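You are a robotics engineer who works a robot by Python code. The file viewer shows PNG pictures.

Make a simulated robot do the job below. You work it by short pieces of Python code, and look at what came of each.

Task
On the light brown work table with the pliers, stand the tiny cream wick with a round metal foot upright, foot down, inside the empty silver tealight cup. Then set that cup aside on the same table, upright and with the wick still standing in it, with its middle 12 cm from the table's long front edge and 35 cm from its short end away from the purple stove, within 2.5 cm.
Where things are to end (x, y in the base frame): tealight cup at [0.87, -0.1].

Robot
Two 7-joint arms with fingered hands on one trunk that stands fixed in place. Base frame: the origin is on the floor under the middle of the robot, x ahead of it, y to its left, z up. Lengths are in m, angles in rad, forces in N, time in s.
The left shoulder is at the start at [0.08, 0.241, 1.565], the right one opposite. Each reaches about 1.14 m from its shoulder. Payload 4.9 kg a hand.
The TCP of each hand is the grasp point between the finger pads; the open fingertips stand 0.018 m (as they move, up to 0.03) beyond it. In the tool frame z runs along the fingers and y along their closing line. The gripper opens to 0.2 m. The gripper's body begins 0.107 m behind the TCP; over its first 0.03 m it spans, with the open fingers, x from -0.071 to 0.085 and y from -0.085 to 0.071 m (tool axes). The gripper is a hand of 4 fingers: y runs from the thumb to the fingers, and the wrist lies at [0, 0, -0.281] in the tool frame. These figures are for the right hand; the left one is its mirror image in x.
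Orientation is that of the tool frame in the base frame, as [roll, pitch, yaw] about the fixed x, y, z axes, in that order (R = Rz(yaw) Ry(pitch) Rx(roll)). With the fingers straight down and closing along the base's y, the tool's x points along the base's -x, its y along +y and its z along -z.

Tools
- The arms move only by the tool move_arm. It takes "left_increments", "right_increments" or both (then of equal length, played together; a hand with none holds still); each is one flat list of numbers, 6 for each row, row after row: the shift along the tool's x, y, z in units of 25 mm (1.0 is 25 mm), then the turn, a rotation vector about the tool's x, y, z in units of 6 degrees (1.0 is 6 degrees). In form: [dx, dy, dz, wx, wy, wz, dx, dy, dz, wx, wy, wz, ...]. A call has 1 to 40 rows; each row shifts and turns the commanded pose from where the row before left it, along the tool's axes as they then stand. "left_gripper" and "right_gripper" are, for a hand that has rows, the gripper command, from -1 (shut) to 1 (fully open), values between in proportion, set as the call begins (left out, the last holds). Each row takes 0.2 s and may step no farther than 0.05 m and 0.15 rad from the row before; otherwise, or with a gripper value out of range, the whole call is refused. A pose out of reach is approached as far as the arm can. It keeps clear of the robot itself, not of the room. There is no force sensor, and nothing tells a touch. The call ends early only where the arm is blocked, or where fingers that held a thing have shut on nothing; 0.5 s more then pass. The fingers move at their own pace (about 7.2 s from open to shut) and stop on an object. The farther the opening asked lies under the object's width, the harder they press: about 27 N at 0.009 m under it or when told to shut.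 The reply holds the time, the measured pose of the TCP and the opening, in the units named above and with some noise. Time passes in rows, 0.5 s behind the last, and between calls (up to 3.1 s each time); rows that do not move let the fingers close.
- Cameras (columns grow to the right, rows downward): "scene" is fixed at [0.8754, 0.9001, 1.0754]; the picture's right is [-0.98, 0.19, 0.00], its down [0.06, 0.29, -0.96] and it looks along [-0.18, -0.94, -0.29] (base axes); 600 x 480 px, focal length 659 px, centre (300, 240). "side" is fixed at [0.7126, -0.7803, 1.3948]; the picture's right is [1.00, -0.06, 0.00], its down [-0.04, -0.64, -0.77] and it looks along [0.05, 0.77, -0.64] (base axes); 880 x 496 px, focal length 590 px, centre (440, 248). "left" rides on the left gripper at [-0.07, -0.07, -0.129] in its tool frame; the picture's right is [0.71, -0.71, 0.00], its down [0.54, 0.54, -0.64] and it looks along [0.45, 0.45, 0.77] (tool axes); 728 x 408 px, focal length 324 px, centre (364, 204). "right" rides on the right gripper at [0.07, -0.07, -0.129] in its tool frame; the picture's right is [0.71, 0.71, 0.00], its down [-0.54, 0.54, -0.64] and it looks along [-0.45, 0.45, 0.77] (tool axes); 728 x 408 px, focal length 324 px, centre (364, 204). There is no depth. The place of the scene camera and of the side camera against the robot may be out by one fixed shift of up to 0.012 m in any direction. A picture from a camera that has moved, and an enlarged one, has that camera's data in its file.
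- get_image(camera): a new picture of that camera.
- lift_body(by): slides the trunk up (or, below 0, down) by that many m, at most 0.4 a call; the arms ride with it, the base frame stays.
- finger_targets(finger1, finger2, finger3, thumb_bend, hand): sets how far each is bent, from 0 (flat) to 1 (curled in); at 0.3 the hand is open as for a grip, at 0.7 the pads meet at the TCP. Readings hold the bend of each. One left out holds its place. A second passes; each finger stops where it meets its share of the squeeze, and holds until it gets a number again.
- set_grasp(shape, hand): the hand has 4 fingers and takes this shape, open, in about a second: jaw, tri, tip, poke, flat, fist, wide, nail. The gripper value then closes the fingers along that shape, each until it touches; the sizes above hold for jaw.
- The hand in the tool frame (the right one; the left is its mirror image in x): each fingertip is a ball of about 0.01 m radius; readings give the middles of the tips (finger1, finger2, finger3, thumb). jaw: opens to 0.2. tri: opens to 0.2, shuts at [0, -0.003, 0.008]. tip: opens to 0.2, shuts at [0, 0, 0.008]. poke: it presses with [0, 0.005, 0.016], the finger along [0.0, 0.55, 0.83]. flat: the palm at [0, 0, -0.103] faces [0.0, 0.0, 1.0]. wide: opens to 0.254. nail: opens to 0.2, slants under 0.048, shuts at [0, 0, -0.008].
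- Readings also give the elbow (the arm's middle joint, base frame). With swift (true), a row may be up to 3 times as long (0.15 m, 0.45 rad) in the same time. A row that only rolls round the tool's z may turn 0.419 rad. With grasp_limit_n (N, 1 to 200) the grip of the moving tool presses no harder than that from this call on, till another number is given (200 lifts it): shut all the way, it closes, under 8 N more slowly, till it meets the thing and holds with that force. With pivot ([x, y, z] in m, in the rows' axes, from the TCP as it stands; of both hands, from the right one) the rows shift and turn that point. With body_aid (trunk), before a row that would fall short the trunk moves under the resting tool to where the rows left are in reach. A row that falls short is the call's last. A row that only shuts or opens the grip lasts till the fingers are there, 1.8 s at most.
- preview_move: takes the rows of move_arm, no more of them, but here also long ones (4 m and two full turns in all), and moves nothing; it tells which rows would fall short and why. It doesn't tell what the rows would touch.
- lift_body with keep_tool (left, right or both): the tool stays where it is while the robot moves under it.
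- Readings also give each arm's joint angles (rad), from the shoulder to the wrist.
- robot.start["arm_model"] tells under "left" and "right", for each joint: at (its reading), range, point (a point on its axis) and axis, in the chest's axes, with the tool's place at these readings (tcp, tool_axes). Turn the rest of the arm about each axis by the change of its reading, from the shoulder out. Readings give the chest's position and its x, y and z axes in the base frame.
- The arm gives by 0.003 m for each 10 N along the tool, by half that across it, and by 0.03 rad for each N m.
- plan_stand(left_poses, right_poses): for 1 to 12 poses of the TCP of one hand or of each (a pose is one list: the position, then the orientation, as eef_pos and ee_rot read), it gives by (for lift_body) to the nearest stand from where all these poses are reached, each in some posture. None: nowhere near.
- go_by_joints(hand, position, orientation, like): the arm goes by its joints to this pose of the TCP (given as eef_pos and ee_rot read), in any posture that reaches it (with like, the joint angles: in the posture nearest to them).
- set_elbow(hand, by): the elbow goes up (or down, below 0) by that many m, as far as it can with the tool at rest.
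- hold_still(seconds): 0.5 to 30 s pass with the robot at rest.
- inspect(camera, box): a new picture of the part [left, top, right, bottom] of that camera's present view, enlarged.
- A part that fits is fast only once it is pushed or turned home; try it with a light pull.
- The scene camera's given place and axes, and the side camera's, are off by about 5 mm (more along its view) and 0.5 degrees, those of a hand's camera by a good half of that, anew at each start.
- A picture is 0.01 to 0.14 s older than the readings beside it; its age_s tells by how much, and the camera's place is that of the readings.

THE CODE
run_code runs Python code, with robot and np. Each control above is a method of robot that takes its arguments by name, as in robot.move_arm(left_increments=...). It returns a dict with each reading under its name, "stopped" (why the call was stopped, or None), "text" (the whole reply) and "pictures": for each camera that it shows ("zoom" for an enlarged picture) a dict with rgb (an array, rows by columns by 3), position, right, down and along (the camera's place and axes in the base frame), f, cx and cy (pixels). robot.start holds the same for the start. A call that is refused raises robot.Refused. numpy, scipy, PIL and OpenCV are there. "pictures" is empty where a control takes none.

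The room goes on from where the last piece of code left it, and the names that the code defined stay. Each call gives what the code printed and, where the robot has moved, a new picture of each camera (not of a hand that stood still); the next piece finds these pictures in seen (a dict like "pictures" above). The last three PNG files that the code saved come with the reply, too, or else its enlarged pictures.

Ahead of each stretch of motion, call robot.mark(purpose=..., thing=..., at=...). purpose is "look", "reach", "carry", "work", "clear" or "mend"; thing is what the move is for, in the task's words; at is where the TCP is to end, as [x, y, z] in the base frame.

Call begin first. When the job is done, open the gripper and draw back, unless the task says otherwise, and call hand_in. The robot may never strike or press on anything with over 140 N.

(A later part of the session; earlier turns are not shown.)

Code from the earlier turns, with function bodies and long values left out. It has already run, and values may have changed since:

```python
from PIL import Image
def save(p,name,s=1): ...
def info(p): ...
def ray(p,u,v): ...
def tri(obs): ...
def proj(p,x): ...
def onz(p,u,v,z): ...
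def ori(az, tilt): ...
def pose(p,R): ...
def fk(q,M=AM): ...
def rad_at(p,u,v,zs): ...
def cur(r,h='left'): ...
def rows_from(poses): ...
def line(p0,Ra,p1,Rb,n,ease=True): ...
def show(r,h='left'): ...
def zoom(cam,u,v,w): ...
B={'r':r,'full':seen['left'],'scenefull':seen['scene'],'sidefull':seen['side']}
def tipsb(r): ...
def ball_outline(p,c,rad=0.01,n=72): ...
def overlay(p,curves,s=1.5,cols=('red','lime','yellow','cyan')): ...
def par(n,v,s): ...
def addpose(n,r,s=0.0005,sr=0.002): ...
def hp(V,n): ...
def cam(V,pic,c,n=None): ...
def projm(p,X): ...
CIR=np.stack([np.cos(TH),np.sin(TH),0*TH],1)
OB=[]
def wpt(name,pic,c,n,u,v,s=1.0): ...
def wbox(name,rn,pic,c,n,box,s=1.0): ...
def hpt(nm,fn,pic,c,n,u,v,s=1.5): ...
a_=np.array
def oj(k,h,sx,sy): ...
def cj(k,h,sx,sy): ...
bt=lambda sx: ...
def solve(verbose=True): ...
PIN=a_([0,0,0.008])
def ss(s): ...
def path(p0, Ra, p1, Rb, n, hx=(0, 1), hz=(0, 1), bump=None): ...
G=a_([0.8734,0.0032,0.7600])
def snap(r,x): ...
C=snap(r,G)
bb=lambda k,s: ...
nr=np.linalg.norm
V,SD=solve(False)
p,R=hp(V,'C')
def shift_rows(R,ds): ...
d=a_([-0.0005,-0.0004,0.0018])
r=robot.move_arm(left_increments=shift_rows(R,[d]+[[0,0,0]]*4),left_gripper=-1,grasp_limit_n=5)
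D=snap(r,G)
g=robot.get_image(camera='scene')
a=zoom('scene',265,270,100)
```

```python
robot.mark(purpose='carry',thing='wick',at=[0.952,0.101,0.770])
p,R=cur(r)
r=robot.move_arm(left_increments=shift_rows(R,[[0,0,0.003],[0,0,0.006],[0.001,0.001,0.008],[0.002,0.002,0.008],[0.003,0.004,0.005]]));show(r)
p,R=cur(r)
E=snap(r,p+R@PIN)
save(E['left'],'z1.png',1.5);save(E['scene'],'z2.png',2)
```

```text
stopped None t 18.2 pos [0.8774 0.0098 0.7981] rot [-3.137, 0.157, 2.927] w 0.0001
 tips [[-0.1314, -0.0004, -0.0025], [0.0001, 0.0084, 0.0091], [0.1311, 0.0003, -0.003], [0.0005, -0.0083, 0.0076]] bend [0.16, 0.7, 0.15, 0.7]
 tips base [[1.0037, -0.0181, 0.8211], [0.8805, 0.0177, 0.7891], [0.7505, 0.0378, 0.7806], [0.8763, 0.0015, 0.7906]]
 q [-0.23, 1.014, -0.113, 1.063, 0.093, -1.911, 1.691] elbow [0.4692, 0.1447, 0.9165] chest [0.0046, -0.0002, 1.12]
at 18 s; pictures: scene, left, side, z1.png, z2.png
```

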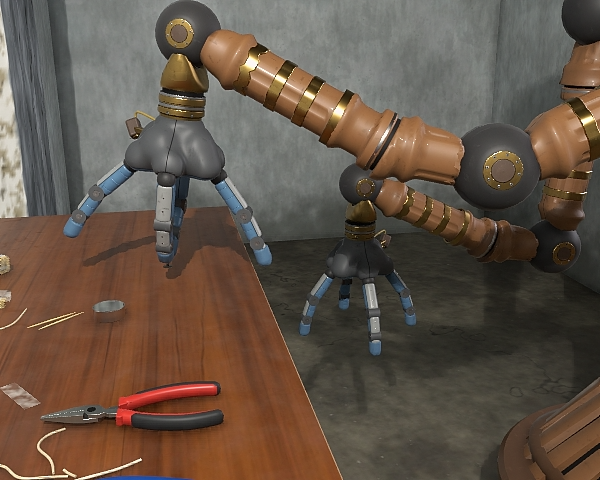

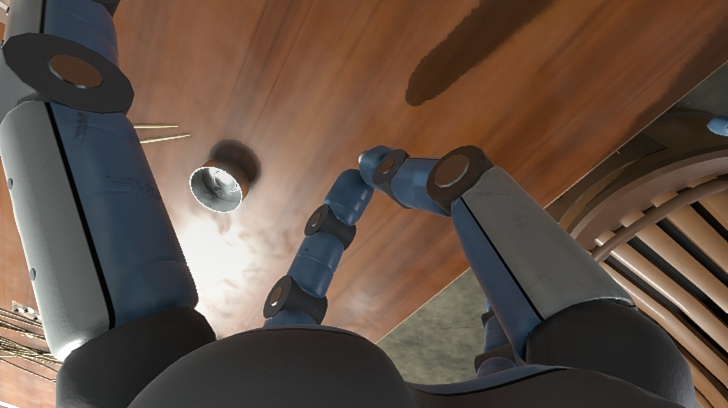

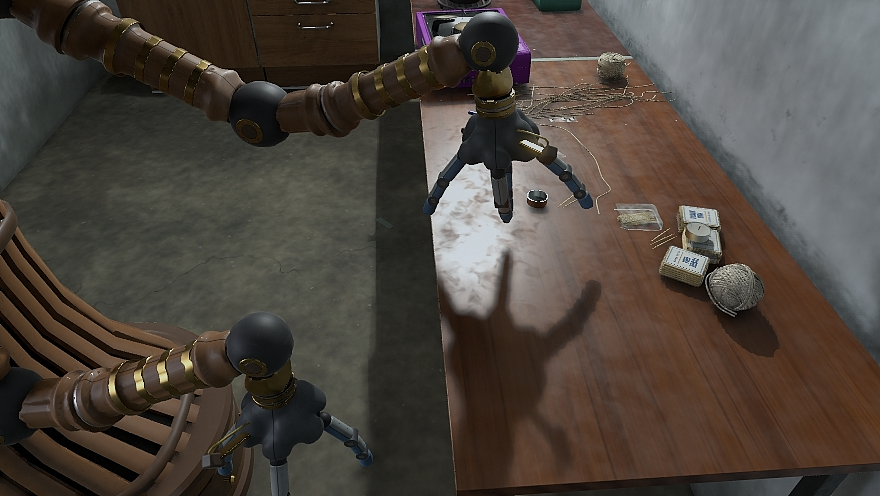

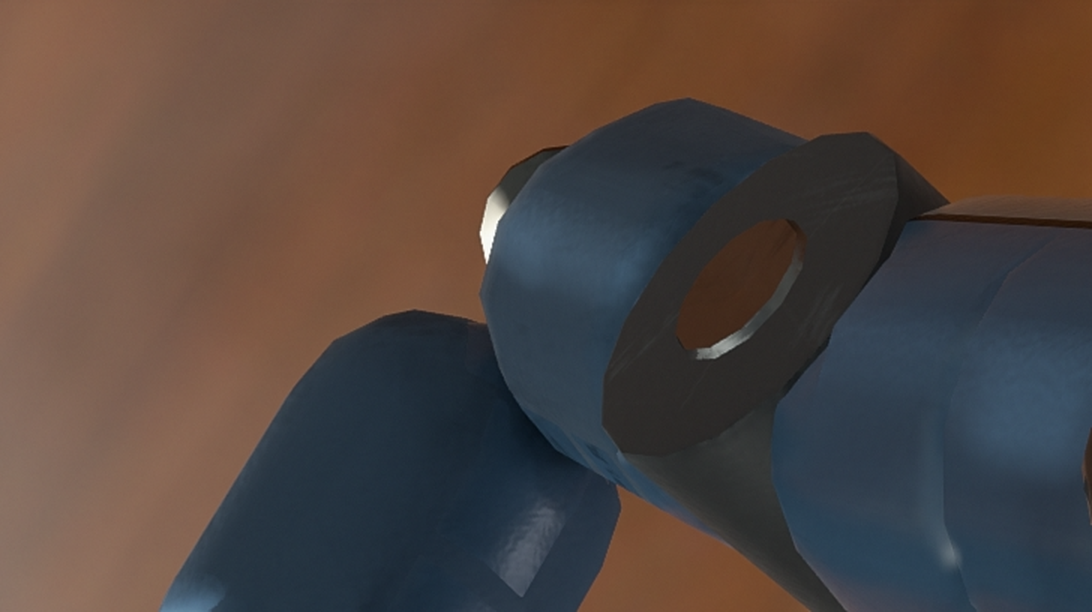

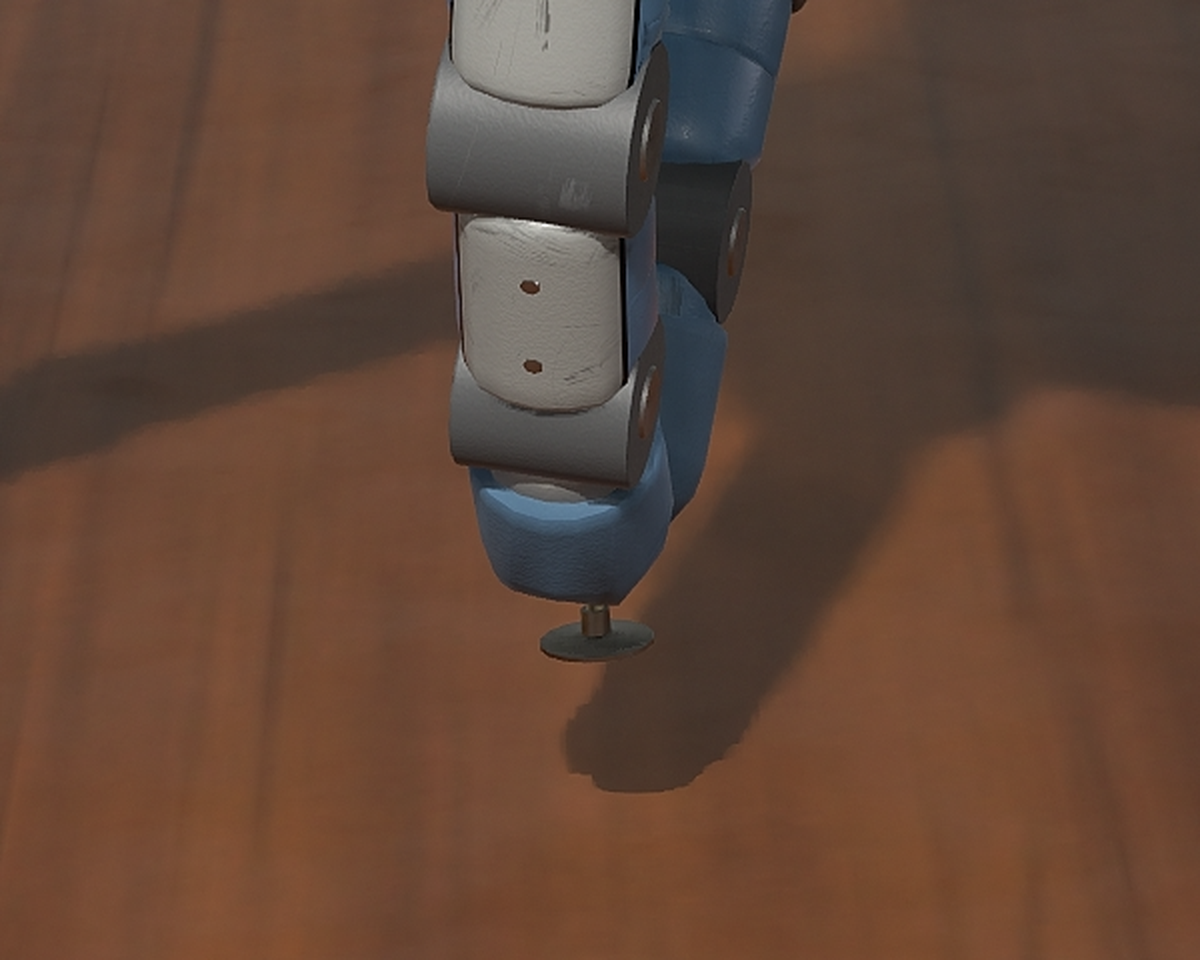

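```python
E['cup']=zoom('left',219,184,120)
p,R=cur(r);Rp=ori(-11,8)
Pl=a_([0.9532,0.1007,0.7680])
rows=rows_from(path(p+R@PIN,R,Pl,Rp,15,hx=(0,0.7),hz=(0.55,1)))
print(robot.preview_move(left_increments=rows+shift_rows(Rp,[[0,0,-0.016]]))['text'])
r=robot.move_arm(left_increments=rows);show(r)
p,R=cur(r);print('pinch',p+R@PIN)
F=snap(r,Pl)
F['left2']=zoom('left',366,168,180)
save(F['left2'],'z1.png',2);save(F['scene'],'z2.png',2);save(F['side'],'z3.png',1.5)
```

```text
every row is in reach
left fingertips at the last pose, as now bent (base frame): [[1.081, 0.076, 0.781], [0.957, 0.109, 0.751], [0.825, 0.126, 0.745], [0.953, 0.093, 0.752]]
stopped None t 21.5 pos [0.9526 0.1011 0.7761] rot [3.139, 0.14, 2.951] w 0.0001
 tips [[-0.1314, -0.0004, -0.0025], [0.0001, 0.0084, 0.0091], [0.1324, -0.0002, -0.0022], [0.0005, -0.0083, 0.0076]] bend [0.16, 0.7, 0.15, 0.7]
 tips base [[1.0799, 0.0761, 0.7969], [0.9553, 0.1091, 0.7671], [0.8235, 0.1258, 0.7598], [0.9516, 0.0929, 0.7685]]
 q [-0.131, 1.192, -0.093, 0.641, 0.084, -1.686, 1.567] elbow [0.5084, 0.1802, 0.9929] chest [0.0045, -0.0017, 1.1193]
pinch [0.95370006 0.10090889 0.7681783 ]
at 22 s; pictures: scene, left, side, z1.png, z2.png, z3.png
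```

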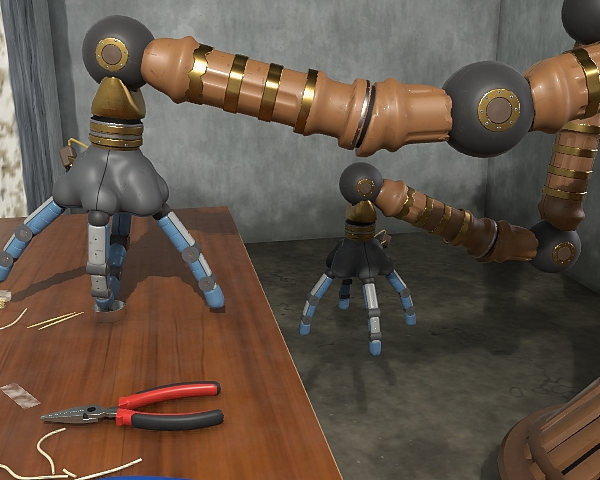

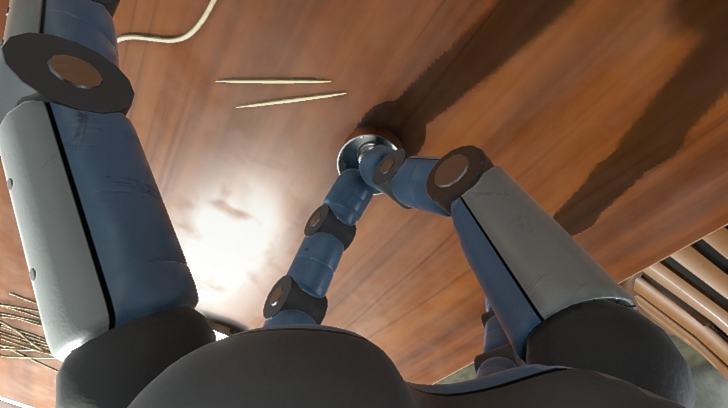

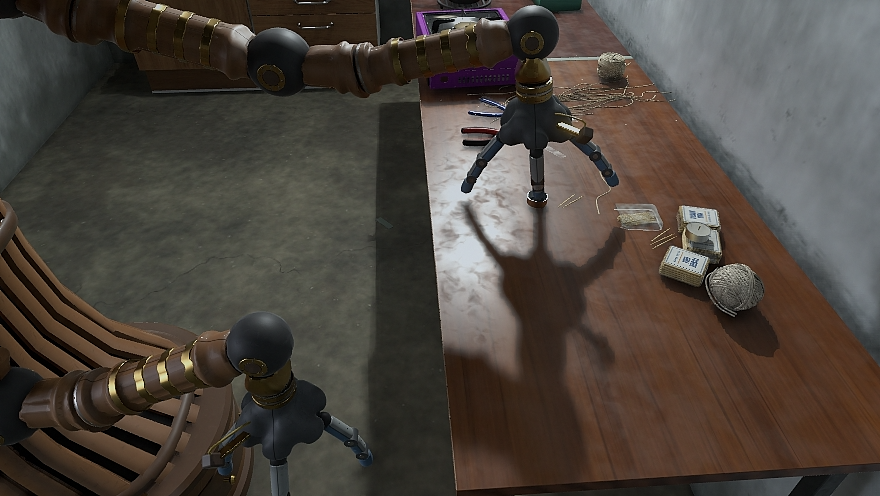

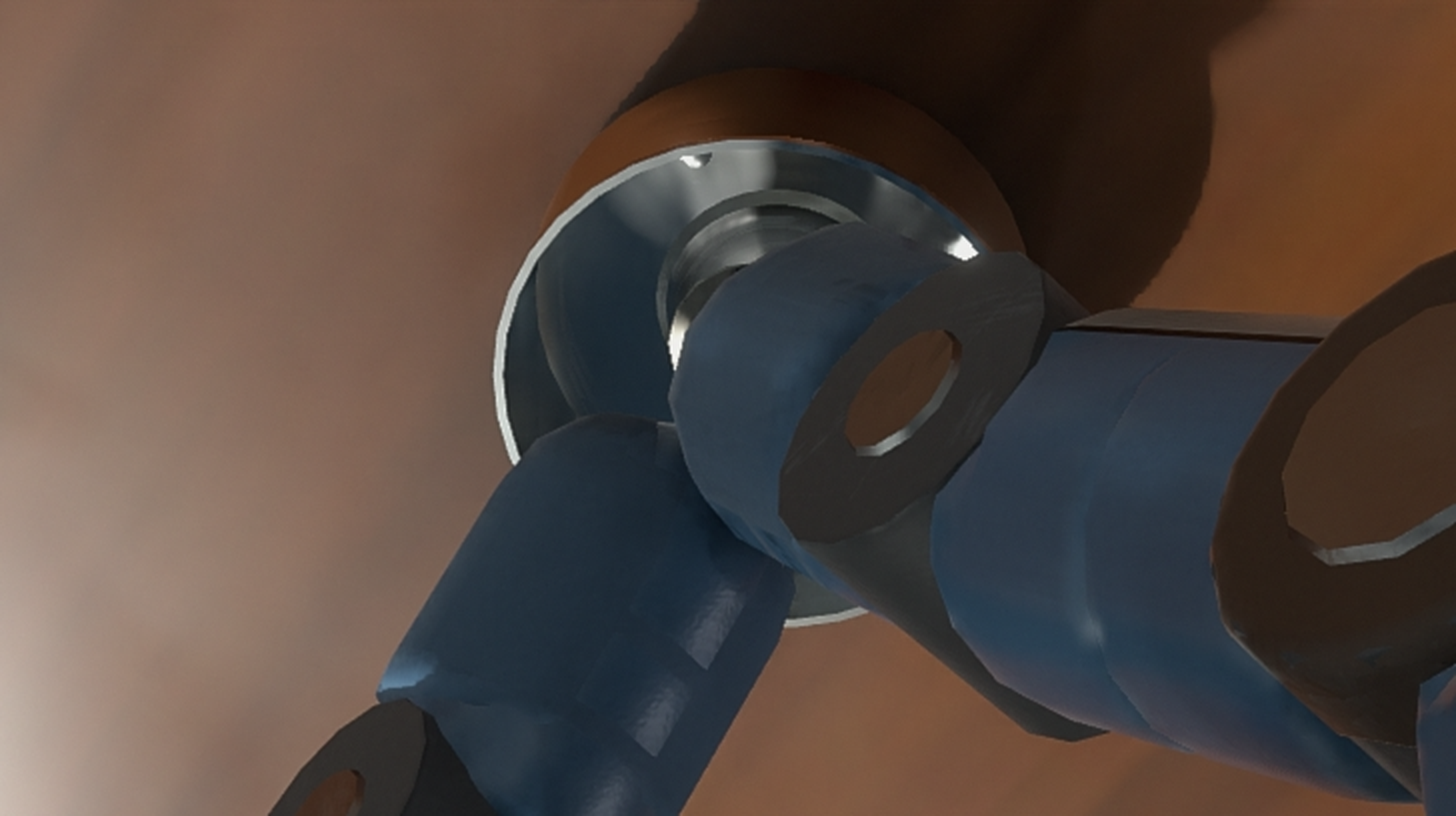

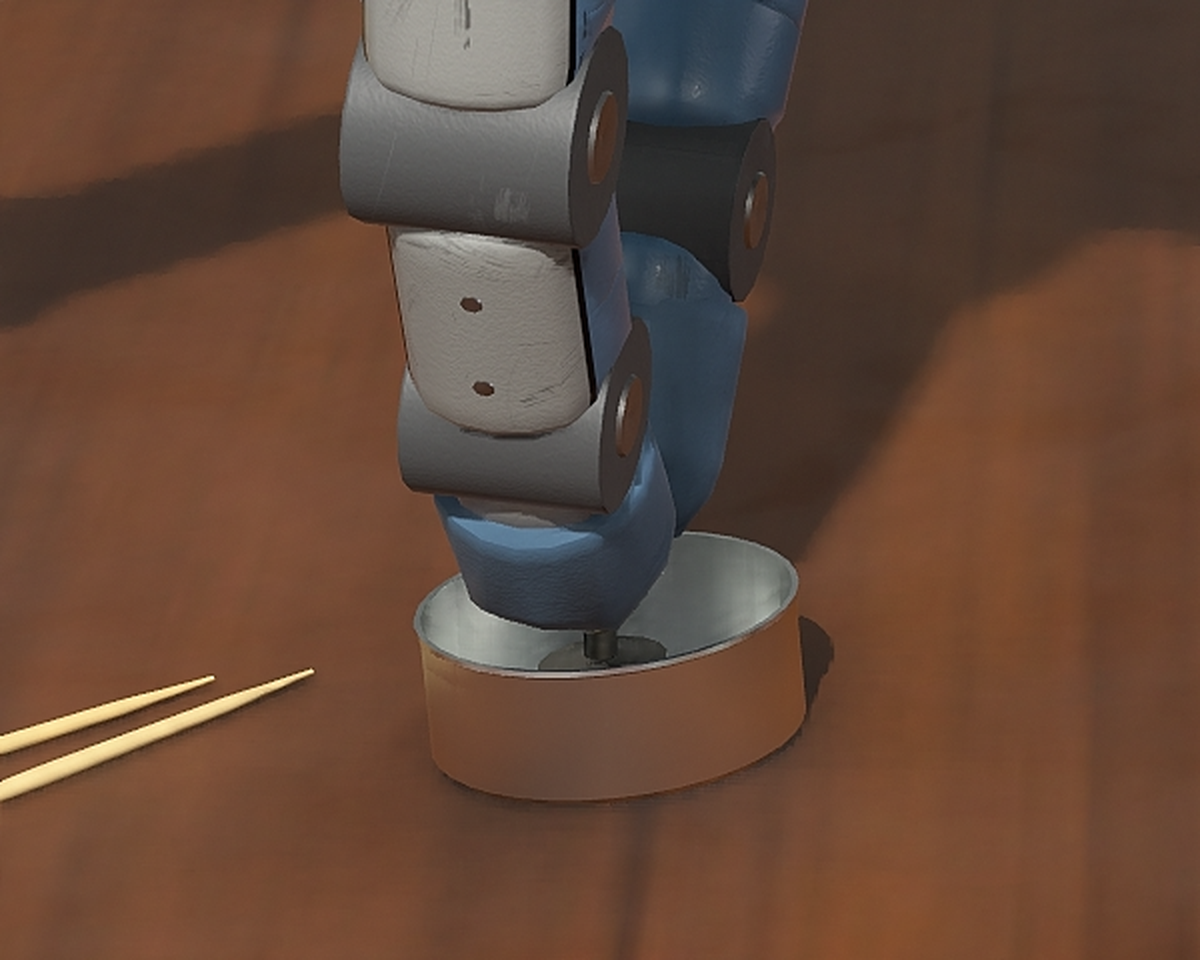

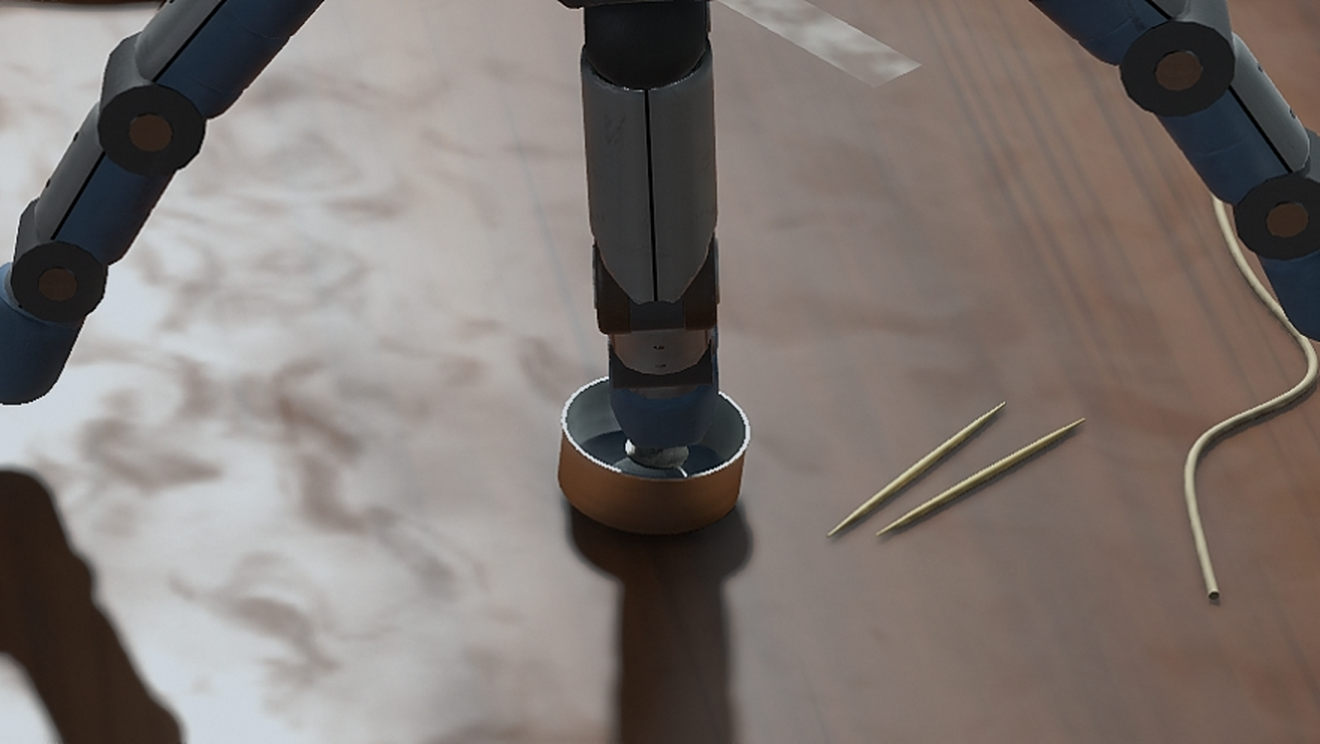

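```python
addpose('F',F['r'],0.0007,0.003)
wbox('rim','rr',F['left2'],'left','F',a_([491,np.nan,137,627])/2)
par('footF',[0.953,0.101,0.749],1)
wbox('footF','fr',F['left2'],'left','F',a_([668,np.nan,np.nan,np.nan])/2)
wbox('footF','fr',F['scene'],'scene',None,a_([539,667,636,np.nan])/2)
wbox('footF','fr',F['side'],'side',None,a_([626,688,np.nan,469])/1.5)
par('cD3',[0.028,-0.01],0.02);par('cP3',[0.05,-0.045],0.02);par('tD3',[0.022,-0.014],0.02)
hpt('thD',cj('tD3','hD',-1,-1),F['left2'],'left','F',900/2,388/2,2);hpt('thD',cj('tD3','hD',1,-1),F['scene'],'scene','F',758/2,210/2,2)
hpt('f2D',cj('cD3','hD',1,1),F['scene'],'scene','F',631/2,416/2,2);hpt('f2P',cj('cP3','hP',1,1),F['scene'],'scene','F',604/2,137/2,2)
hpt('f2D',cj('cD3','hD',-1,1),F['leftfull'],'left','F',315,217,1);hpt('f2P',cj('cP3','hP',-1,1),F['leftfull'],'left','F',276,296,1)
V,SD=solve(False)
for k in ('footF','rim','foot','pF','rF','cD3','cP3','tD3','left_t'): print(k,V[k].round(4),SD[k].round(4))
p,R=hp(V,'F');print('pinch',p+R@PIN,'foot in tool',R.T@(V['footF']-p))
def segd(a,b,X):
    t=np.clip((X-a)@(b-a)/((b-a)@(b-a)),0,1);return np.linalg.norm(X-a-np.outer(t,b-a),axis=1).min()
RIM=V['rim']+0.0186*CIR
for dz in (0,0.004,0.005,0.006,0.007,0.008):
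    o=[]
    for op in (0,0.003,0.005,0.008):
        q=p-[0,0,dz]
        o.append((round(segd(q+R@[0,0.0084+op,0.0088],q+R@[0,V['cD3'][0]+op,V['cD3'][1]],RIM)*1000-10,1),round(segd(q+R@[0,-0.0083-op,0.0078],q+R@[0,-V['tD3'][0]-op,V['tD3'][1]],RIM)*1000-10,1)))
    print(dz,np.array(o).tolist())
```

```text
cost 50.638234097089864 [('b1@sceneB', [1.6, -0.0]), ('thD@sceneC', [-1.1, -1.7]), ('b2@leftC', [-1.8, -1.5])]
footF [0.9545 0.1016 0.7482] [0.0004 0.0006 0.0006]
rim [0.9535 0.1015 0.7546] [0.0004 0.0005 0.0006]
foot [0.8737 0.0036 0.7401] [0.0003 0.0004 0.0005]
pF [-0.0007 -0.0013  0.0013] [0.0004 0.0004 0.0004]
rF [-0.001   0.0019 -0.0002] [0.0029 0.0028 0.0028]
cD3 [ 0.0294 -0.0093] [0.0006 0.0006]
cP3 [ 0.0504 -0.0463] [0.0007 0.0006]
tD3 [ 0.02   -0.0133] [0.0004 0.0006]
left_t [-0.0009  0.0015 -0.0029] [0.0003 0.0003 0.0005]
pinch [0.95301112 0.09958603 0.76943743] foot in tool [0.00185386 0.00222745 0.02921904]
0 [[8.6, 7.2], [6.8, 5.9], [5.8, 5.4], [4.7, 5.0]]
0.004 [[5.6, 3.8], [3.6, 2.2], [2.4, 1.5], [0.9, 1.0]]
0.005 [[4.8, 3.0], [2.9, 1.4], [1.6, 0.6], [-0.0, 0.0]]
0.006 [[4.0, 2.3], [2.1, 0.5], [0.8, -0.4], [-0.9, -1.0]]
0.007 [[3.3, 1.6], [1.3, -0.4], [0.0, -1.3], [-1.8, -2.0]]
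0.008 [[2.5, 0.9], [0.6, -1.2], [-0.7, -2.2], [-2.6, -3.0]]
at 22 s; pictures: none, as the robot has not moved
```

```python
r=robot.move_arm(left_increments=shift_rows(R,[[0,0.0004,-0.0025],[0,0.0004,-0.0025],[0,0.0002,-0.0016]]));show(r)
p,R=cur(r);print('pinch',p+R@PIN)
H=snap(r,Pl);H['left2']=zoom('left',366,168,180)
save(H['left2'],'z1.png',2);save(H['scene'],'z2.png',2);save(H['side'],'z3.png',1.5)
```

```text
stopped None t 23.0 pos [0.954  0.1016 0.7704] rot [3.139, 0.14, 2.951] w 0.0001
 tips [[-0.1314, -0.0004, -0.0025], [0.001, 0.0091, 0.0077], [0.1324, -0.0002, -0.0022], [0.0005, -0.0083, 0.0076]] bend [0.16, 0.7, 0.15, 0.7]
 tips base [[1.0813, 0.0766, 0.7912], [0.9558, 0.1105, 0.7627], [0.8249, 0.1263, 0.7541], [0.953, 0.0934, 0.7628]]
 q [-0.131, 1.19, -0.091, 0.628, 0.084, -1.672, 1.566] elbow [0.5074, 0.1836, 0.9906] chest [0.0042, -0.0017, 1.1193]
pinch [0.95510006 0.10140889 0.7624783 ]
at 23 s; pictures: scene, left, side, z1.png, z2.png, z3.png
```

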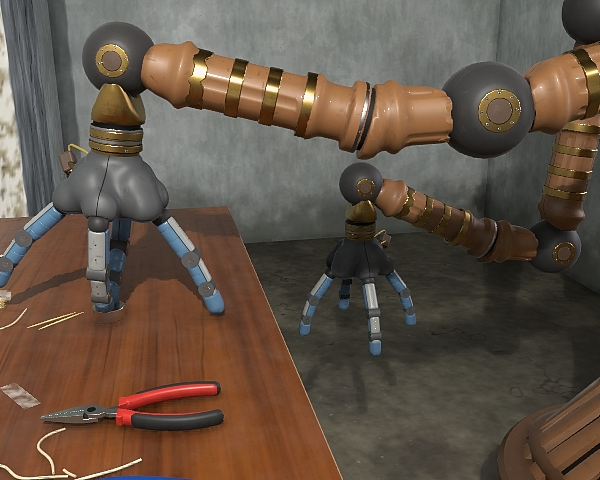

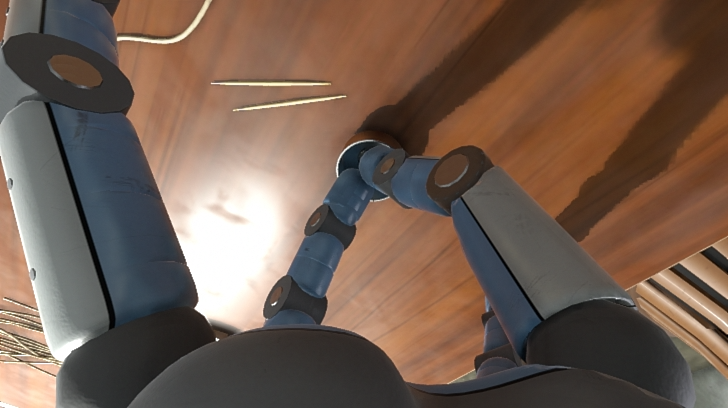

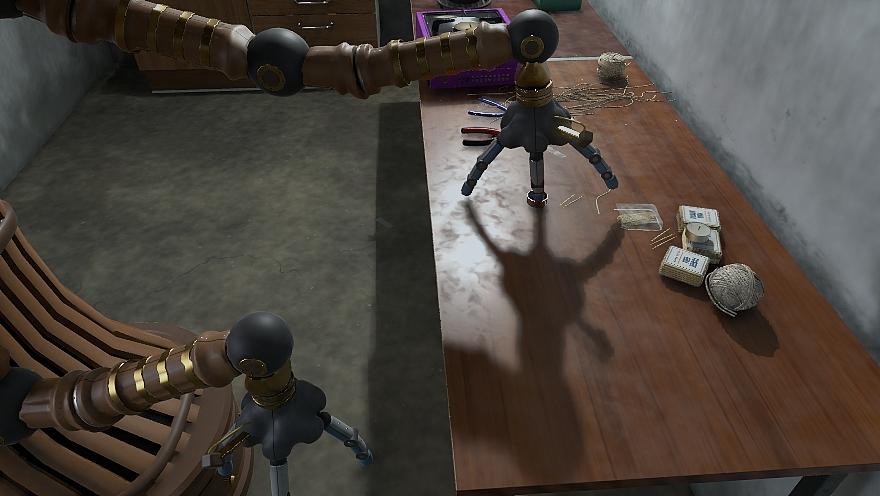

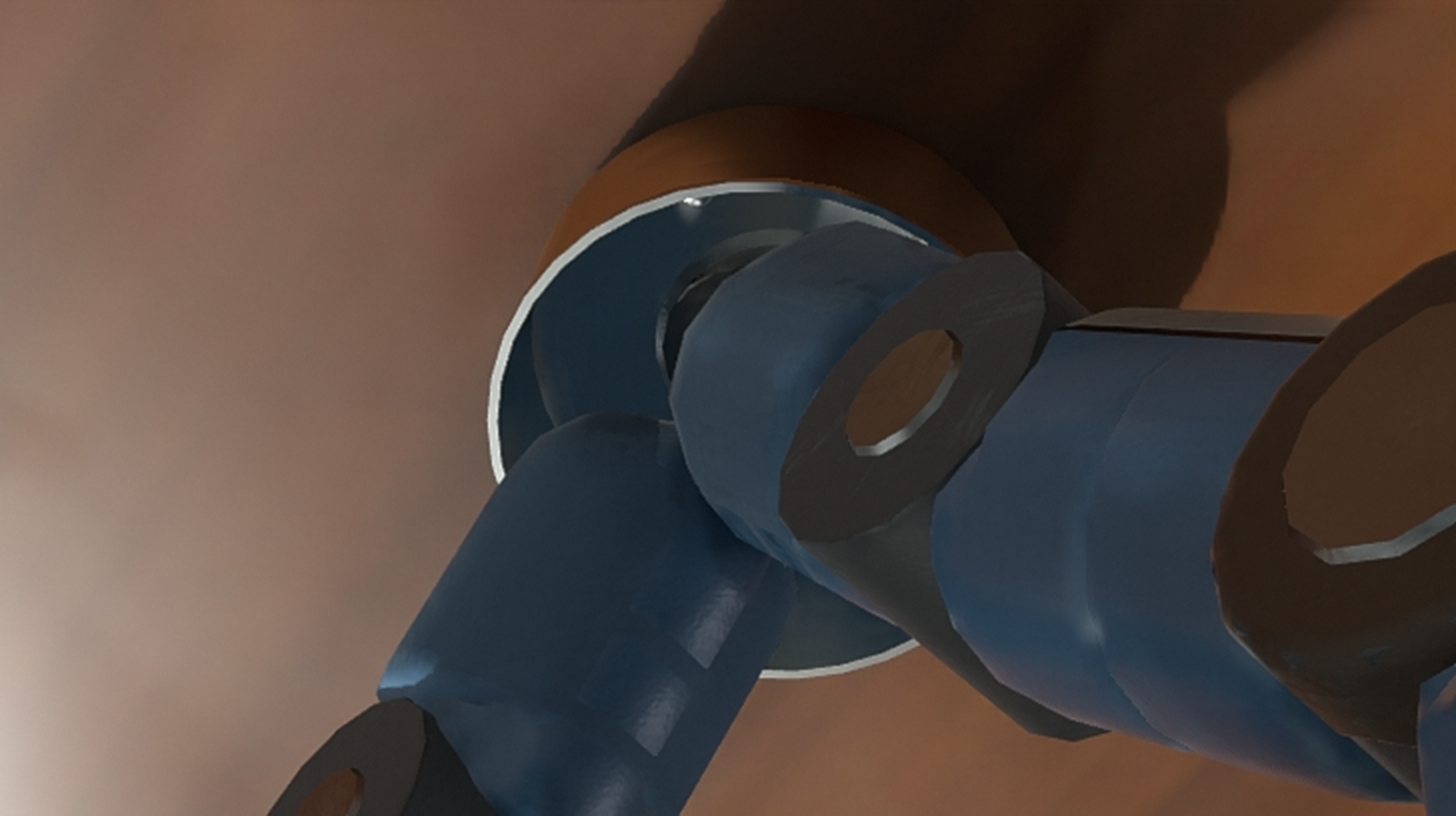

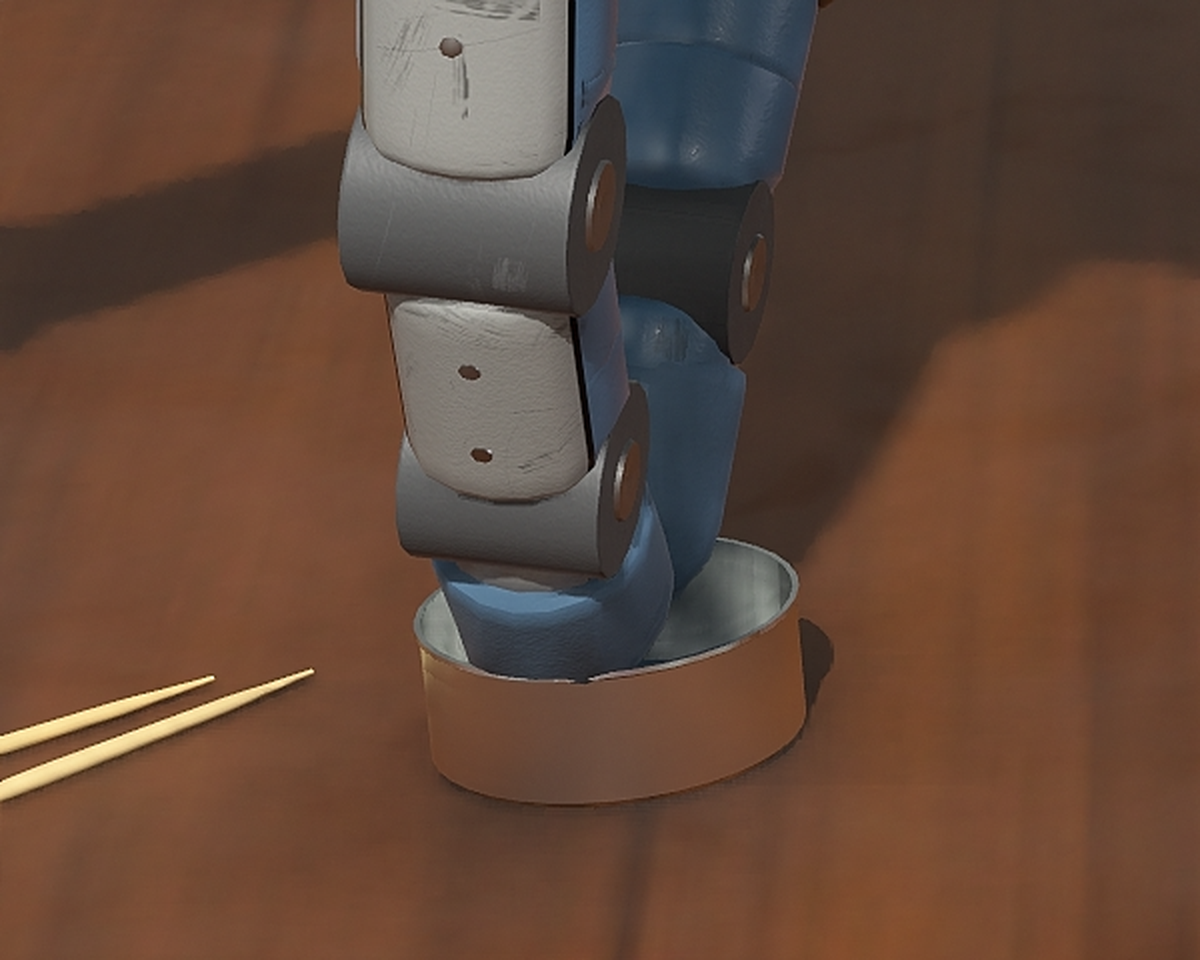

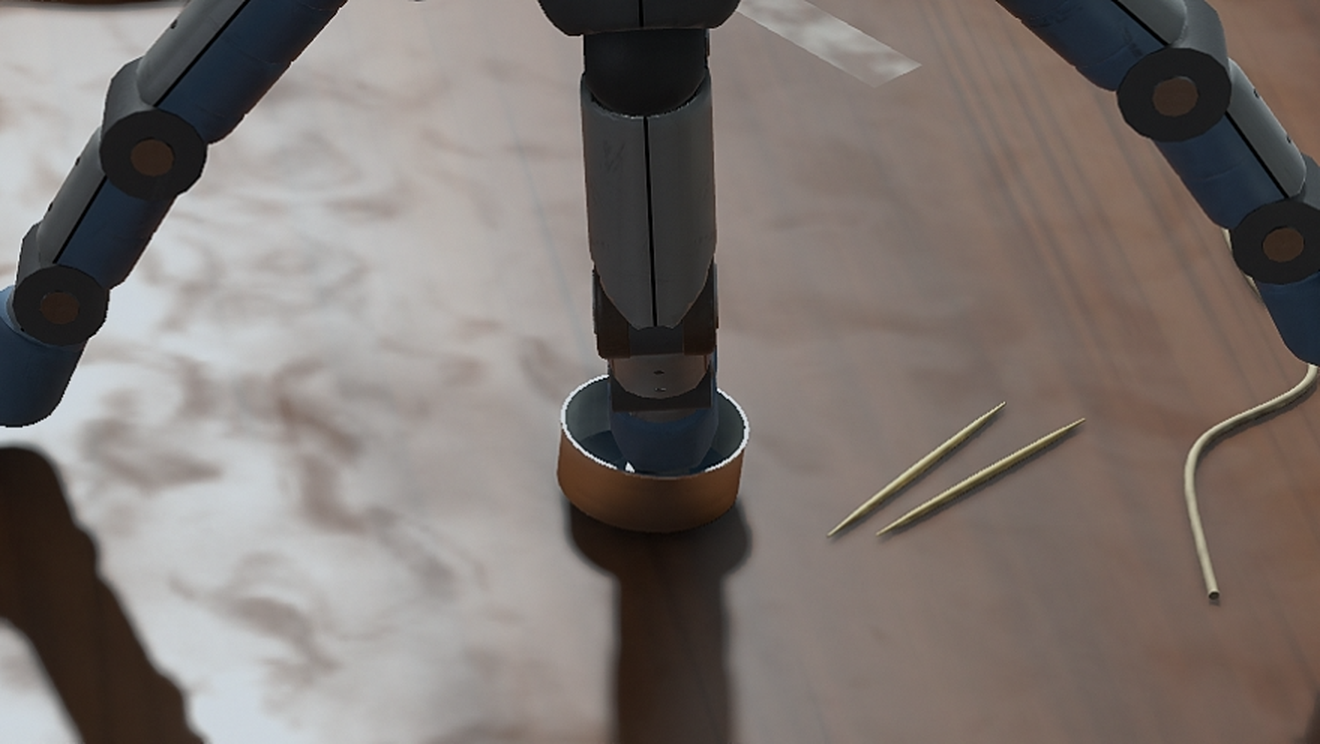

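```python
robot.mark(purpose='clear',thing='wick',at=[0.953,0.102,0.783])
r=robot.move_arm(left_increments=shift_rows(R,[[0,0,0.0009],[0,0,0.0008],[0,0,0.0005]]),left_gripper=-0.95);show(r)
p,R=cur(r);print('pinch',p+R@PIN)
I=snap(r,Pl);I['left2']=zoom('left',366,168,180)
save(I['left2'],'z1.png',2);save(I['scene'],'z2.png',2);save(I['side'],'z3.png',1.5)
```

```text
stopped None t 24.9 pos [0.9542 0.1024 0.7707] rot [3.139, 0.14, 2.951] w 0.0063
 tips [[-0.1329, -0.0001, -0.0034], [-0.0001, 0.009, 0.006], [0.1287, 0.0, -0.0009], [0.0005, -0.0095, 0.0065]] bend [0.14, 0.71, 0.15, 0.69]
 tips base [[1.0829, 0.0775, 0.7926], [0.9568, 0.1111, 0.7648], [0.8289, 0.1266, 0.7536], [0.9528, 0.093, 0.7642]]
 q [-0.131, 1.192, -0.091, 0.63, 0.084, -1.676, 1.566] elbow [0.5077, 0.1811, 0.9909] chest [0.0045, -0.0017, 1.1193]
pinch [0.95530006 0.10220889 0.7627783 ]
at 25 s; pictures: scene, left, side, z1.png, z2.png, z3.png
```

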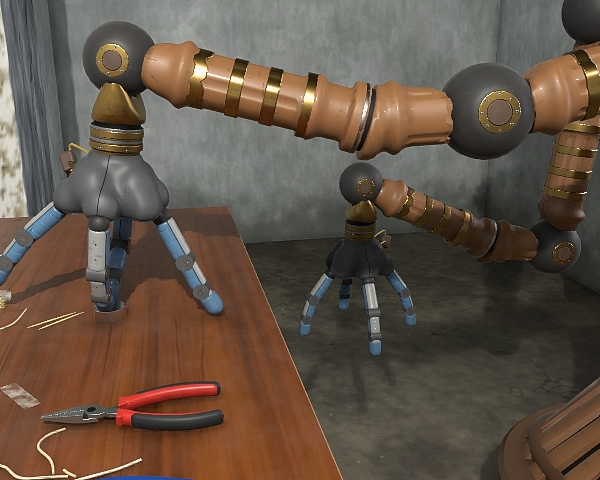

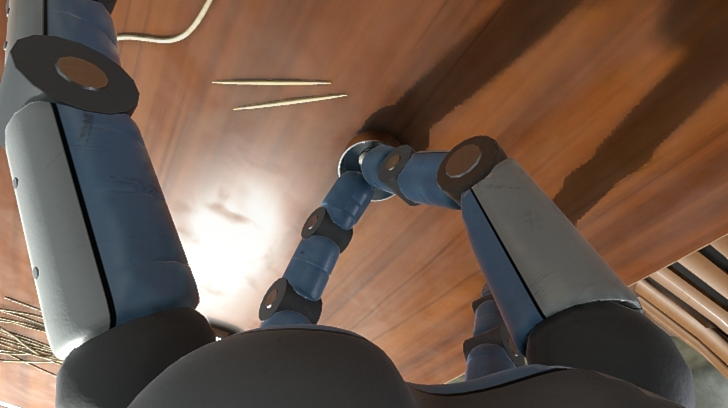

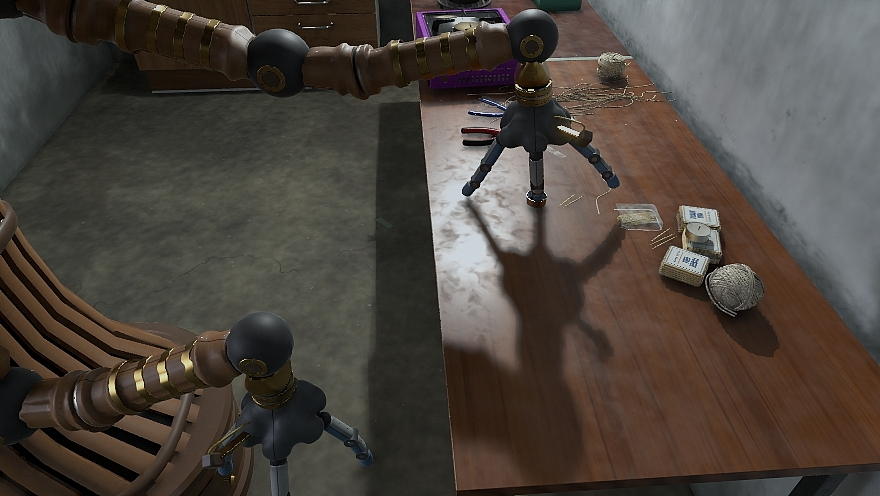

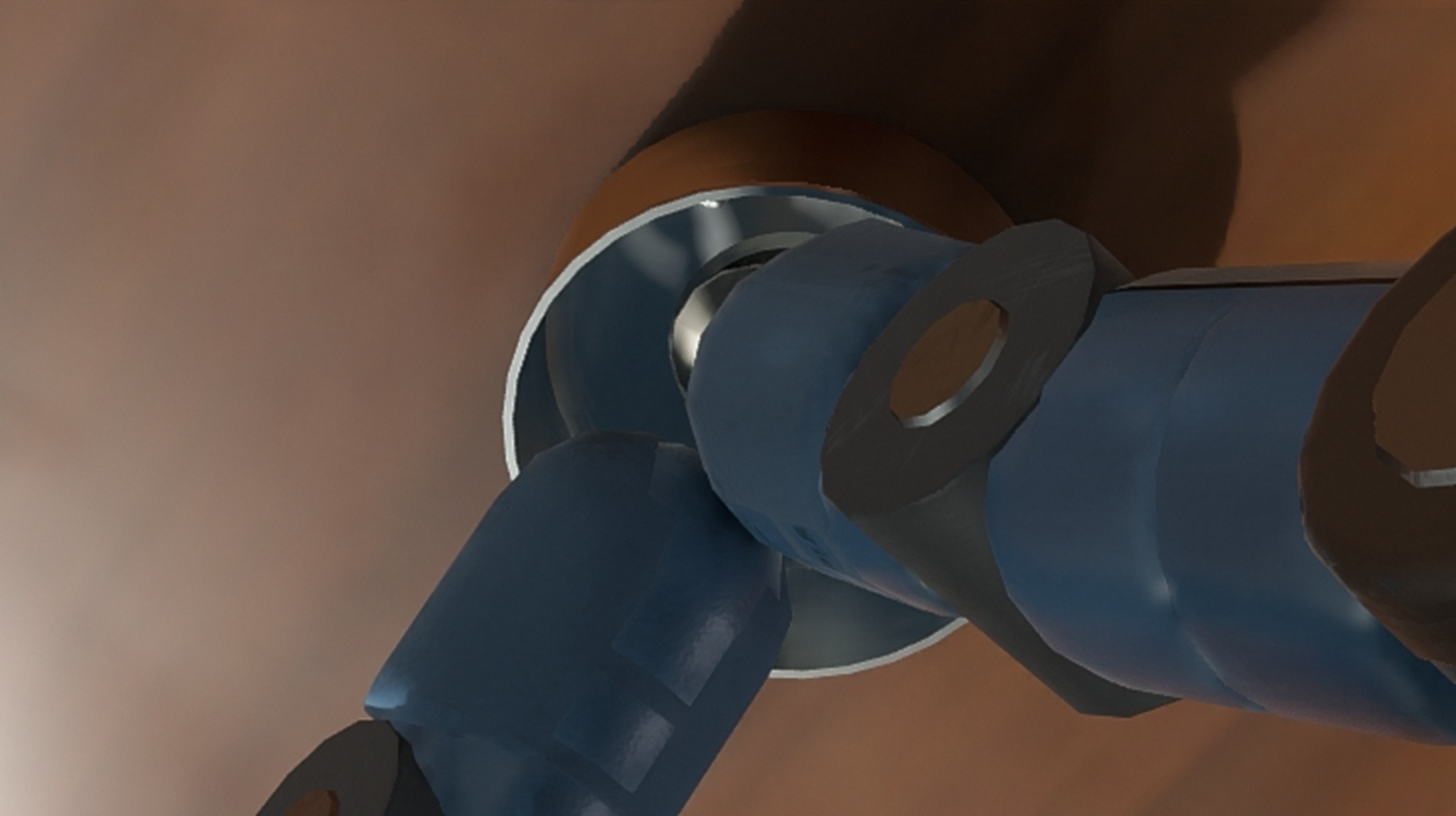

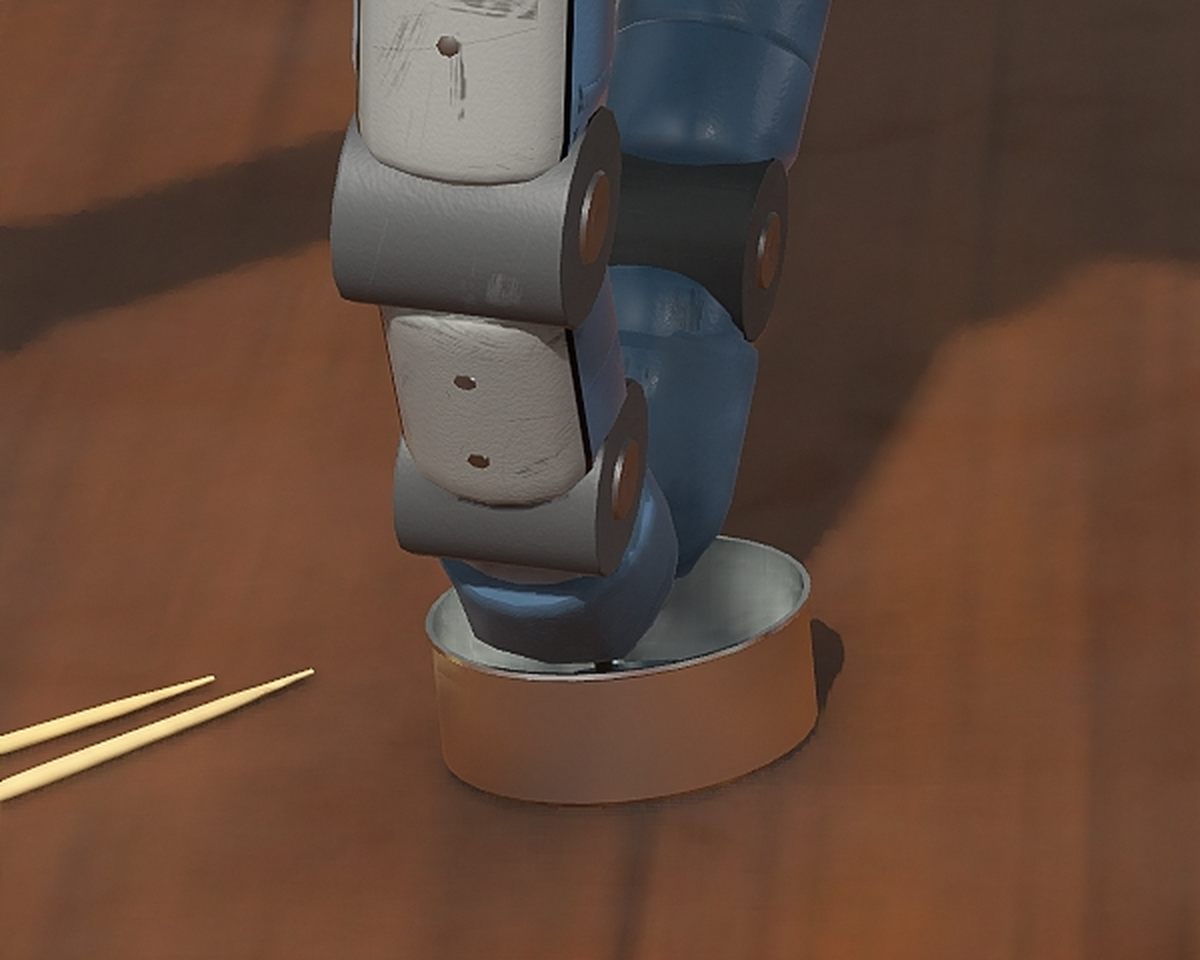

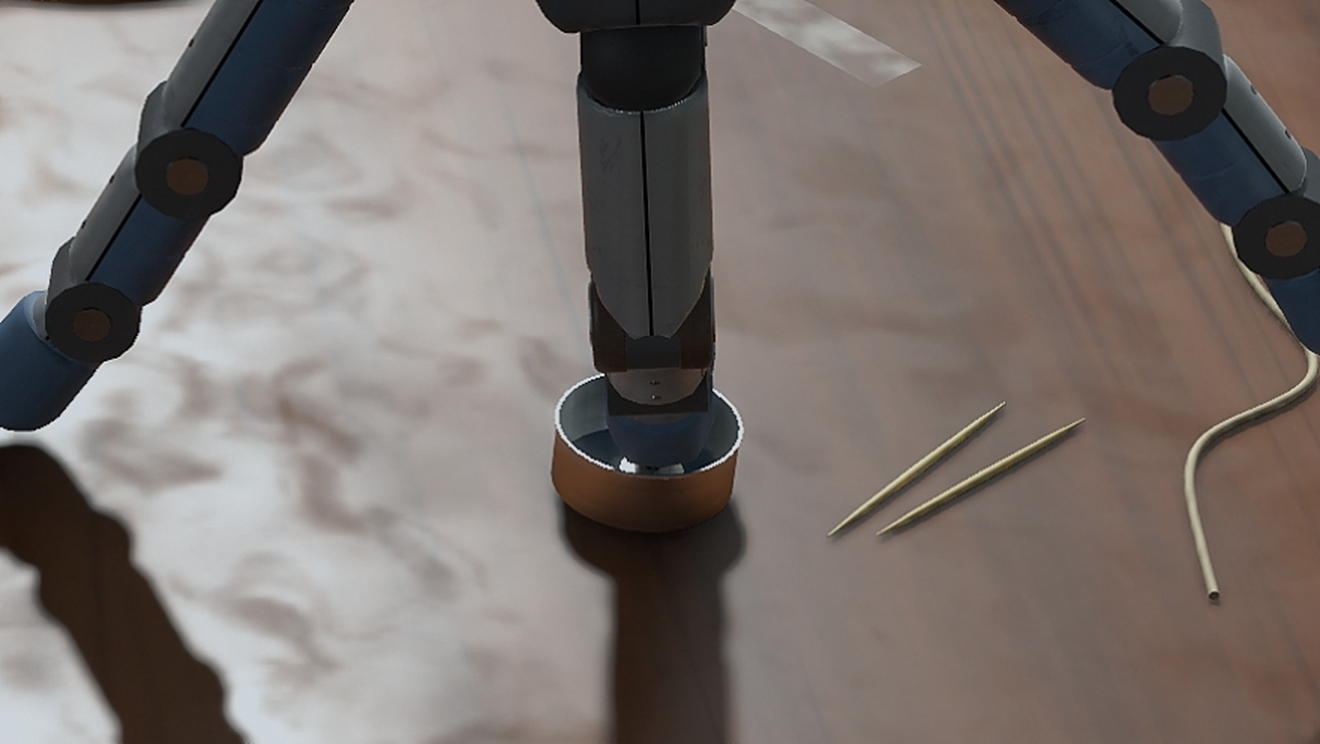

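```python
print(robot.preview_move(left_increments=[0,0,0,0,0,0])['text'])
print(r['text'])
a=zoom('left',366,180,120);
im=np.asarray(a['rgb']).astype(float);Image.fromarray(np.clip(255*(im/255)**0.6,0,255).astype(np.uint8)).resize((1456,816),Image.LANCZOS).save('z1.png')
save(zoom('scene',190,265,150),'z2.png',1.5)
```

```text
every row is in reach
left fingertips at the last pose, as now bent (base frame): [[1.082, 0.077, 0.793], [0.956, 0.111, 0.766], [0.828, 0.126, 0.753], [0.953, 0.092, 0.765]]
clock: 24.9
left_eef_pos: [0.9542, 0.1024, 0.7707]
left_ee_rot: [3.139, 0.14, 2.951]
left_grip_width: 0.0063
left_shape: tip
left_bend: [0.14, 0.71, 0.15, 0.69]
left_fingertips: [[-0.1329, -0.0001, -0.0034], [-0.0001, 0.009, 0.006], [0.1287, 0.0, -0.0009], [0.0005, -0.0095, 0.0065]]
left_joint angles: [-0.131, 1.192, -0.091, 0.63, 0.084, -1.676, 1.566]
left_elbow: [0.5077, 0.1811, 0.9909]
right_eef_pos: [0.5178, -0.2753, 0.5304]
right_ee_rot: [3.141, -0.001, -3.141]
right_grip_width: 0.1998
right_shape: jaw
right_bend: [0.3, 0.3, 0.3, 0.3]
right_fingertips: [[0.1096, -0.0004, 0.008], [0.0001, 0.1088, 0.0087], [-0.1096, 0.0006, 0.0084], [0.0002, -0.1102, 0.0078]]
right_joint angles: [-0.012, 0.009, 0.093, 2.009, 0.0, -2.012, -1.651]
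right_elbow: [0.1237, -0.2419, 0.6746]
left joints allow a turn about the tool's z of: [4.712, -1.571]
trunk travel left (down, up): [-0.137, 0.703]
chest position: [0.0045, -0.0017, 1.1193]
chest axes: [[1.0, 0.0, -0.0047], [0.0, 1.0, 0.0005], [0.0047, -0.0005, 1.0]]
at 25 s; pictures: scene, side, z1.png, z2.png
```

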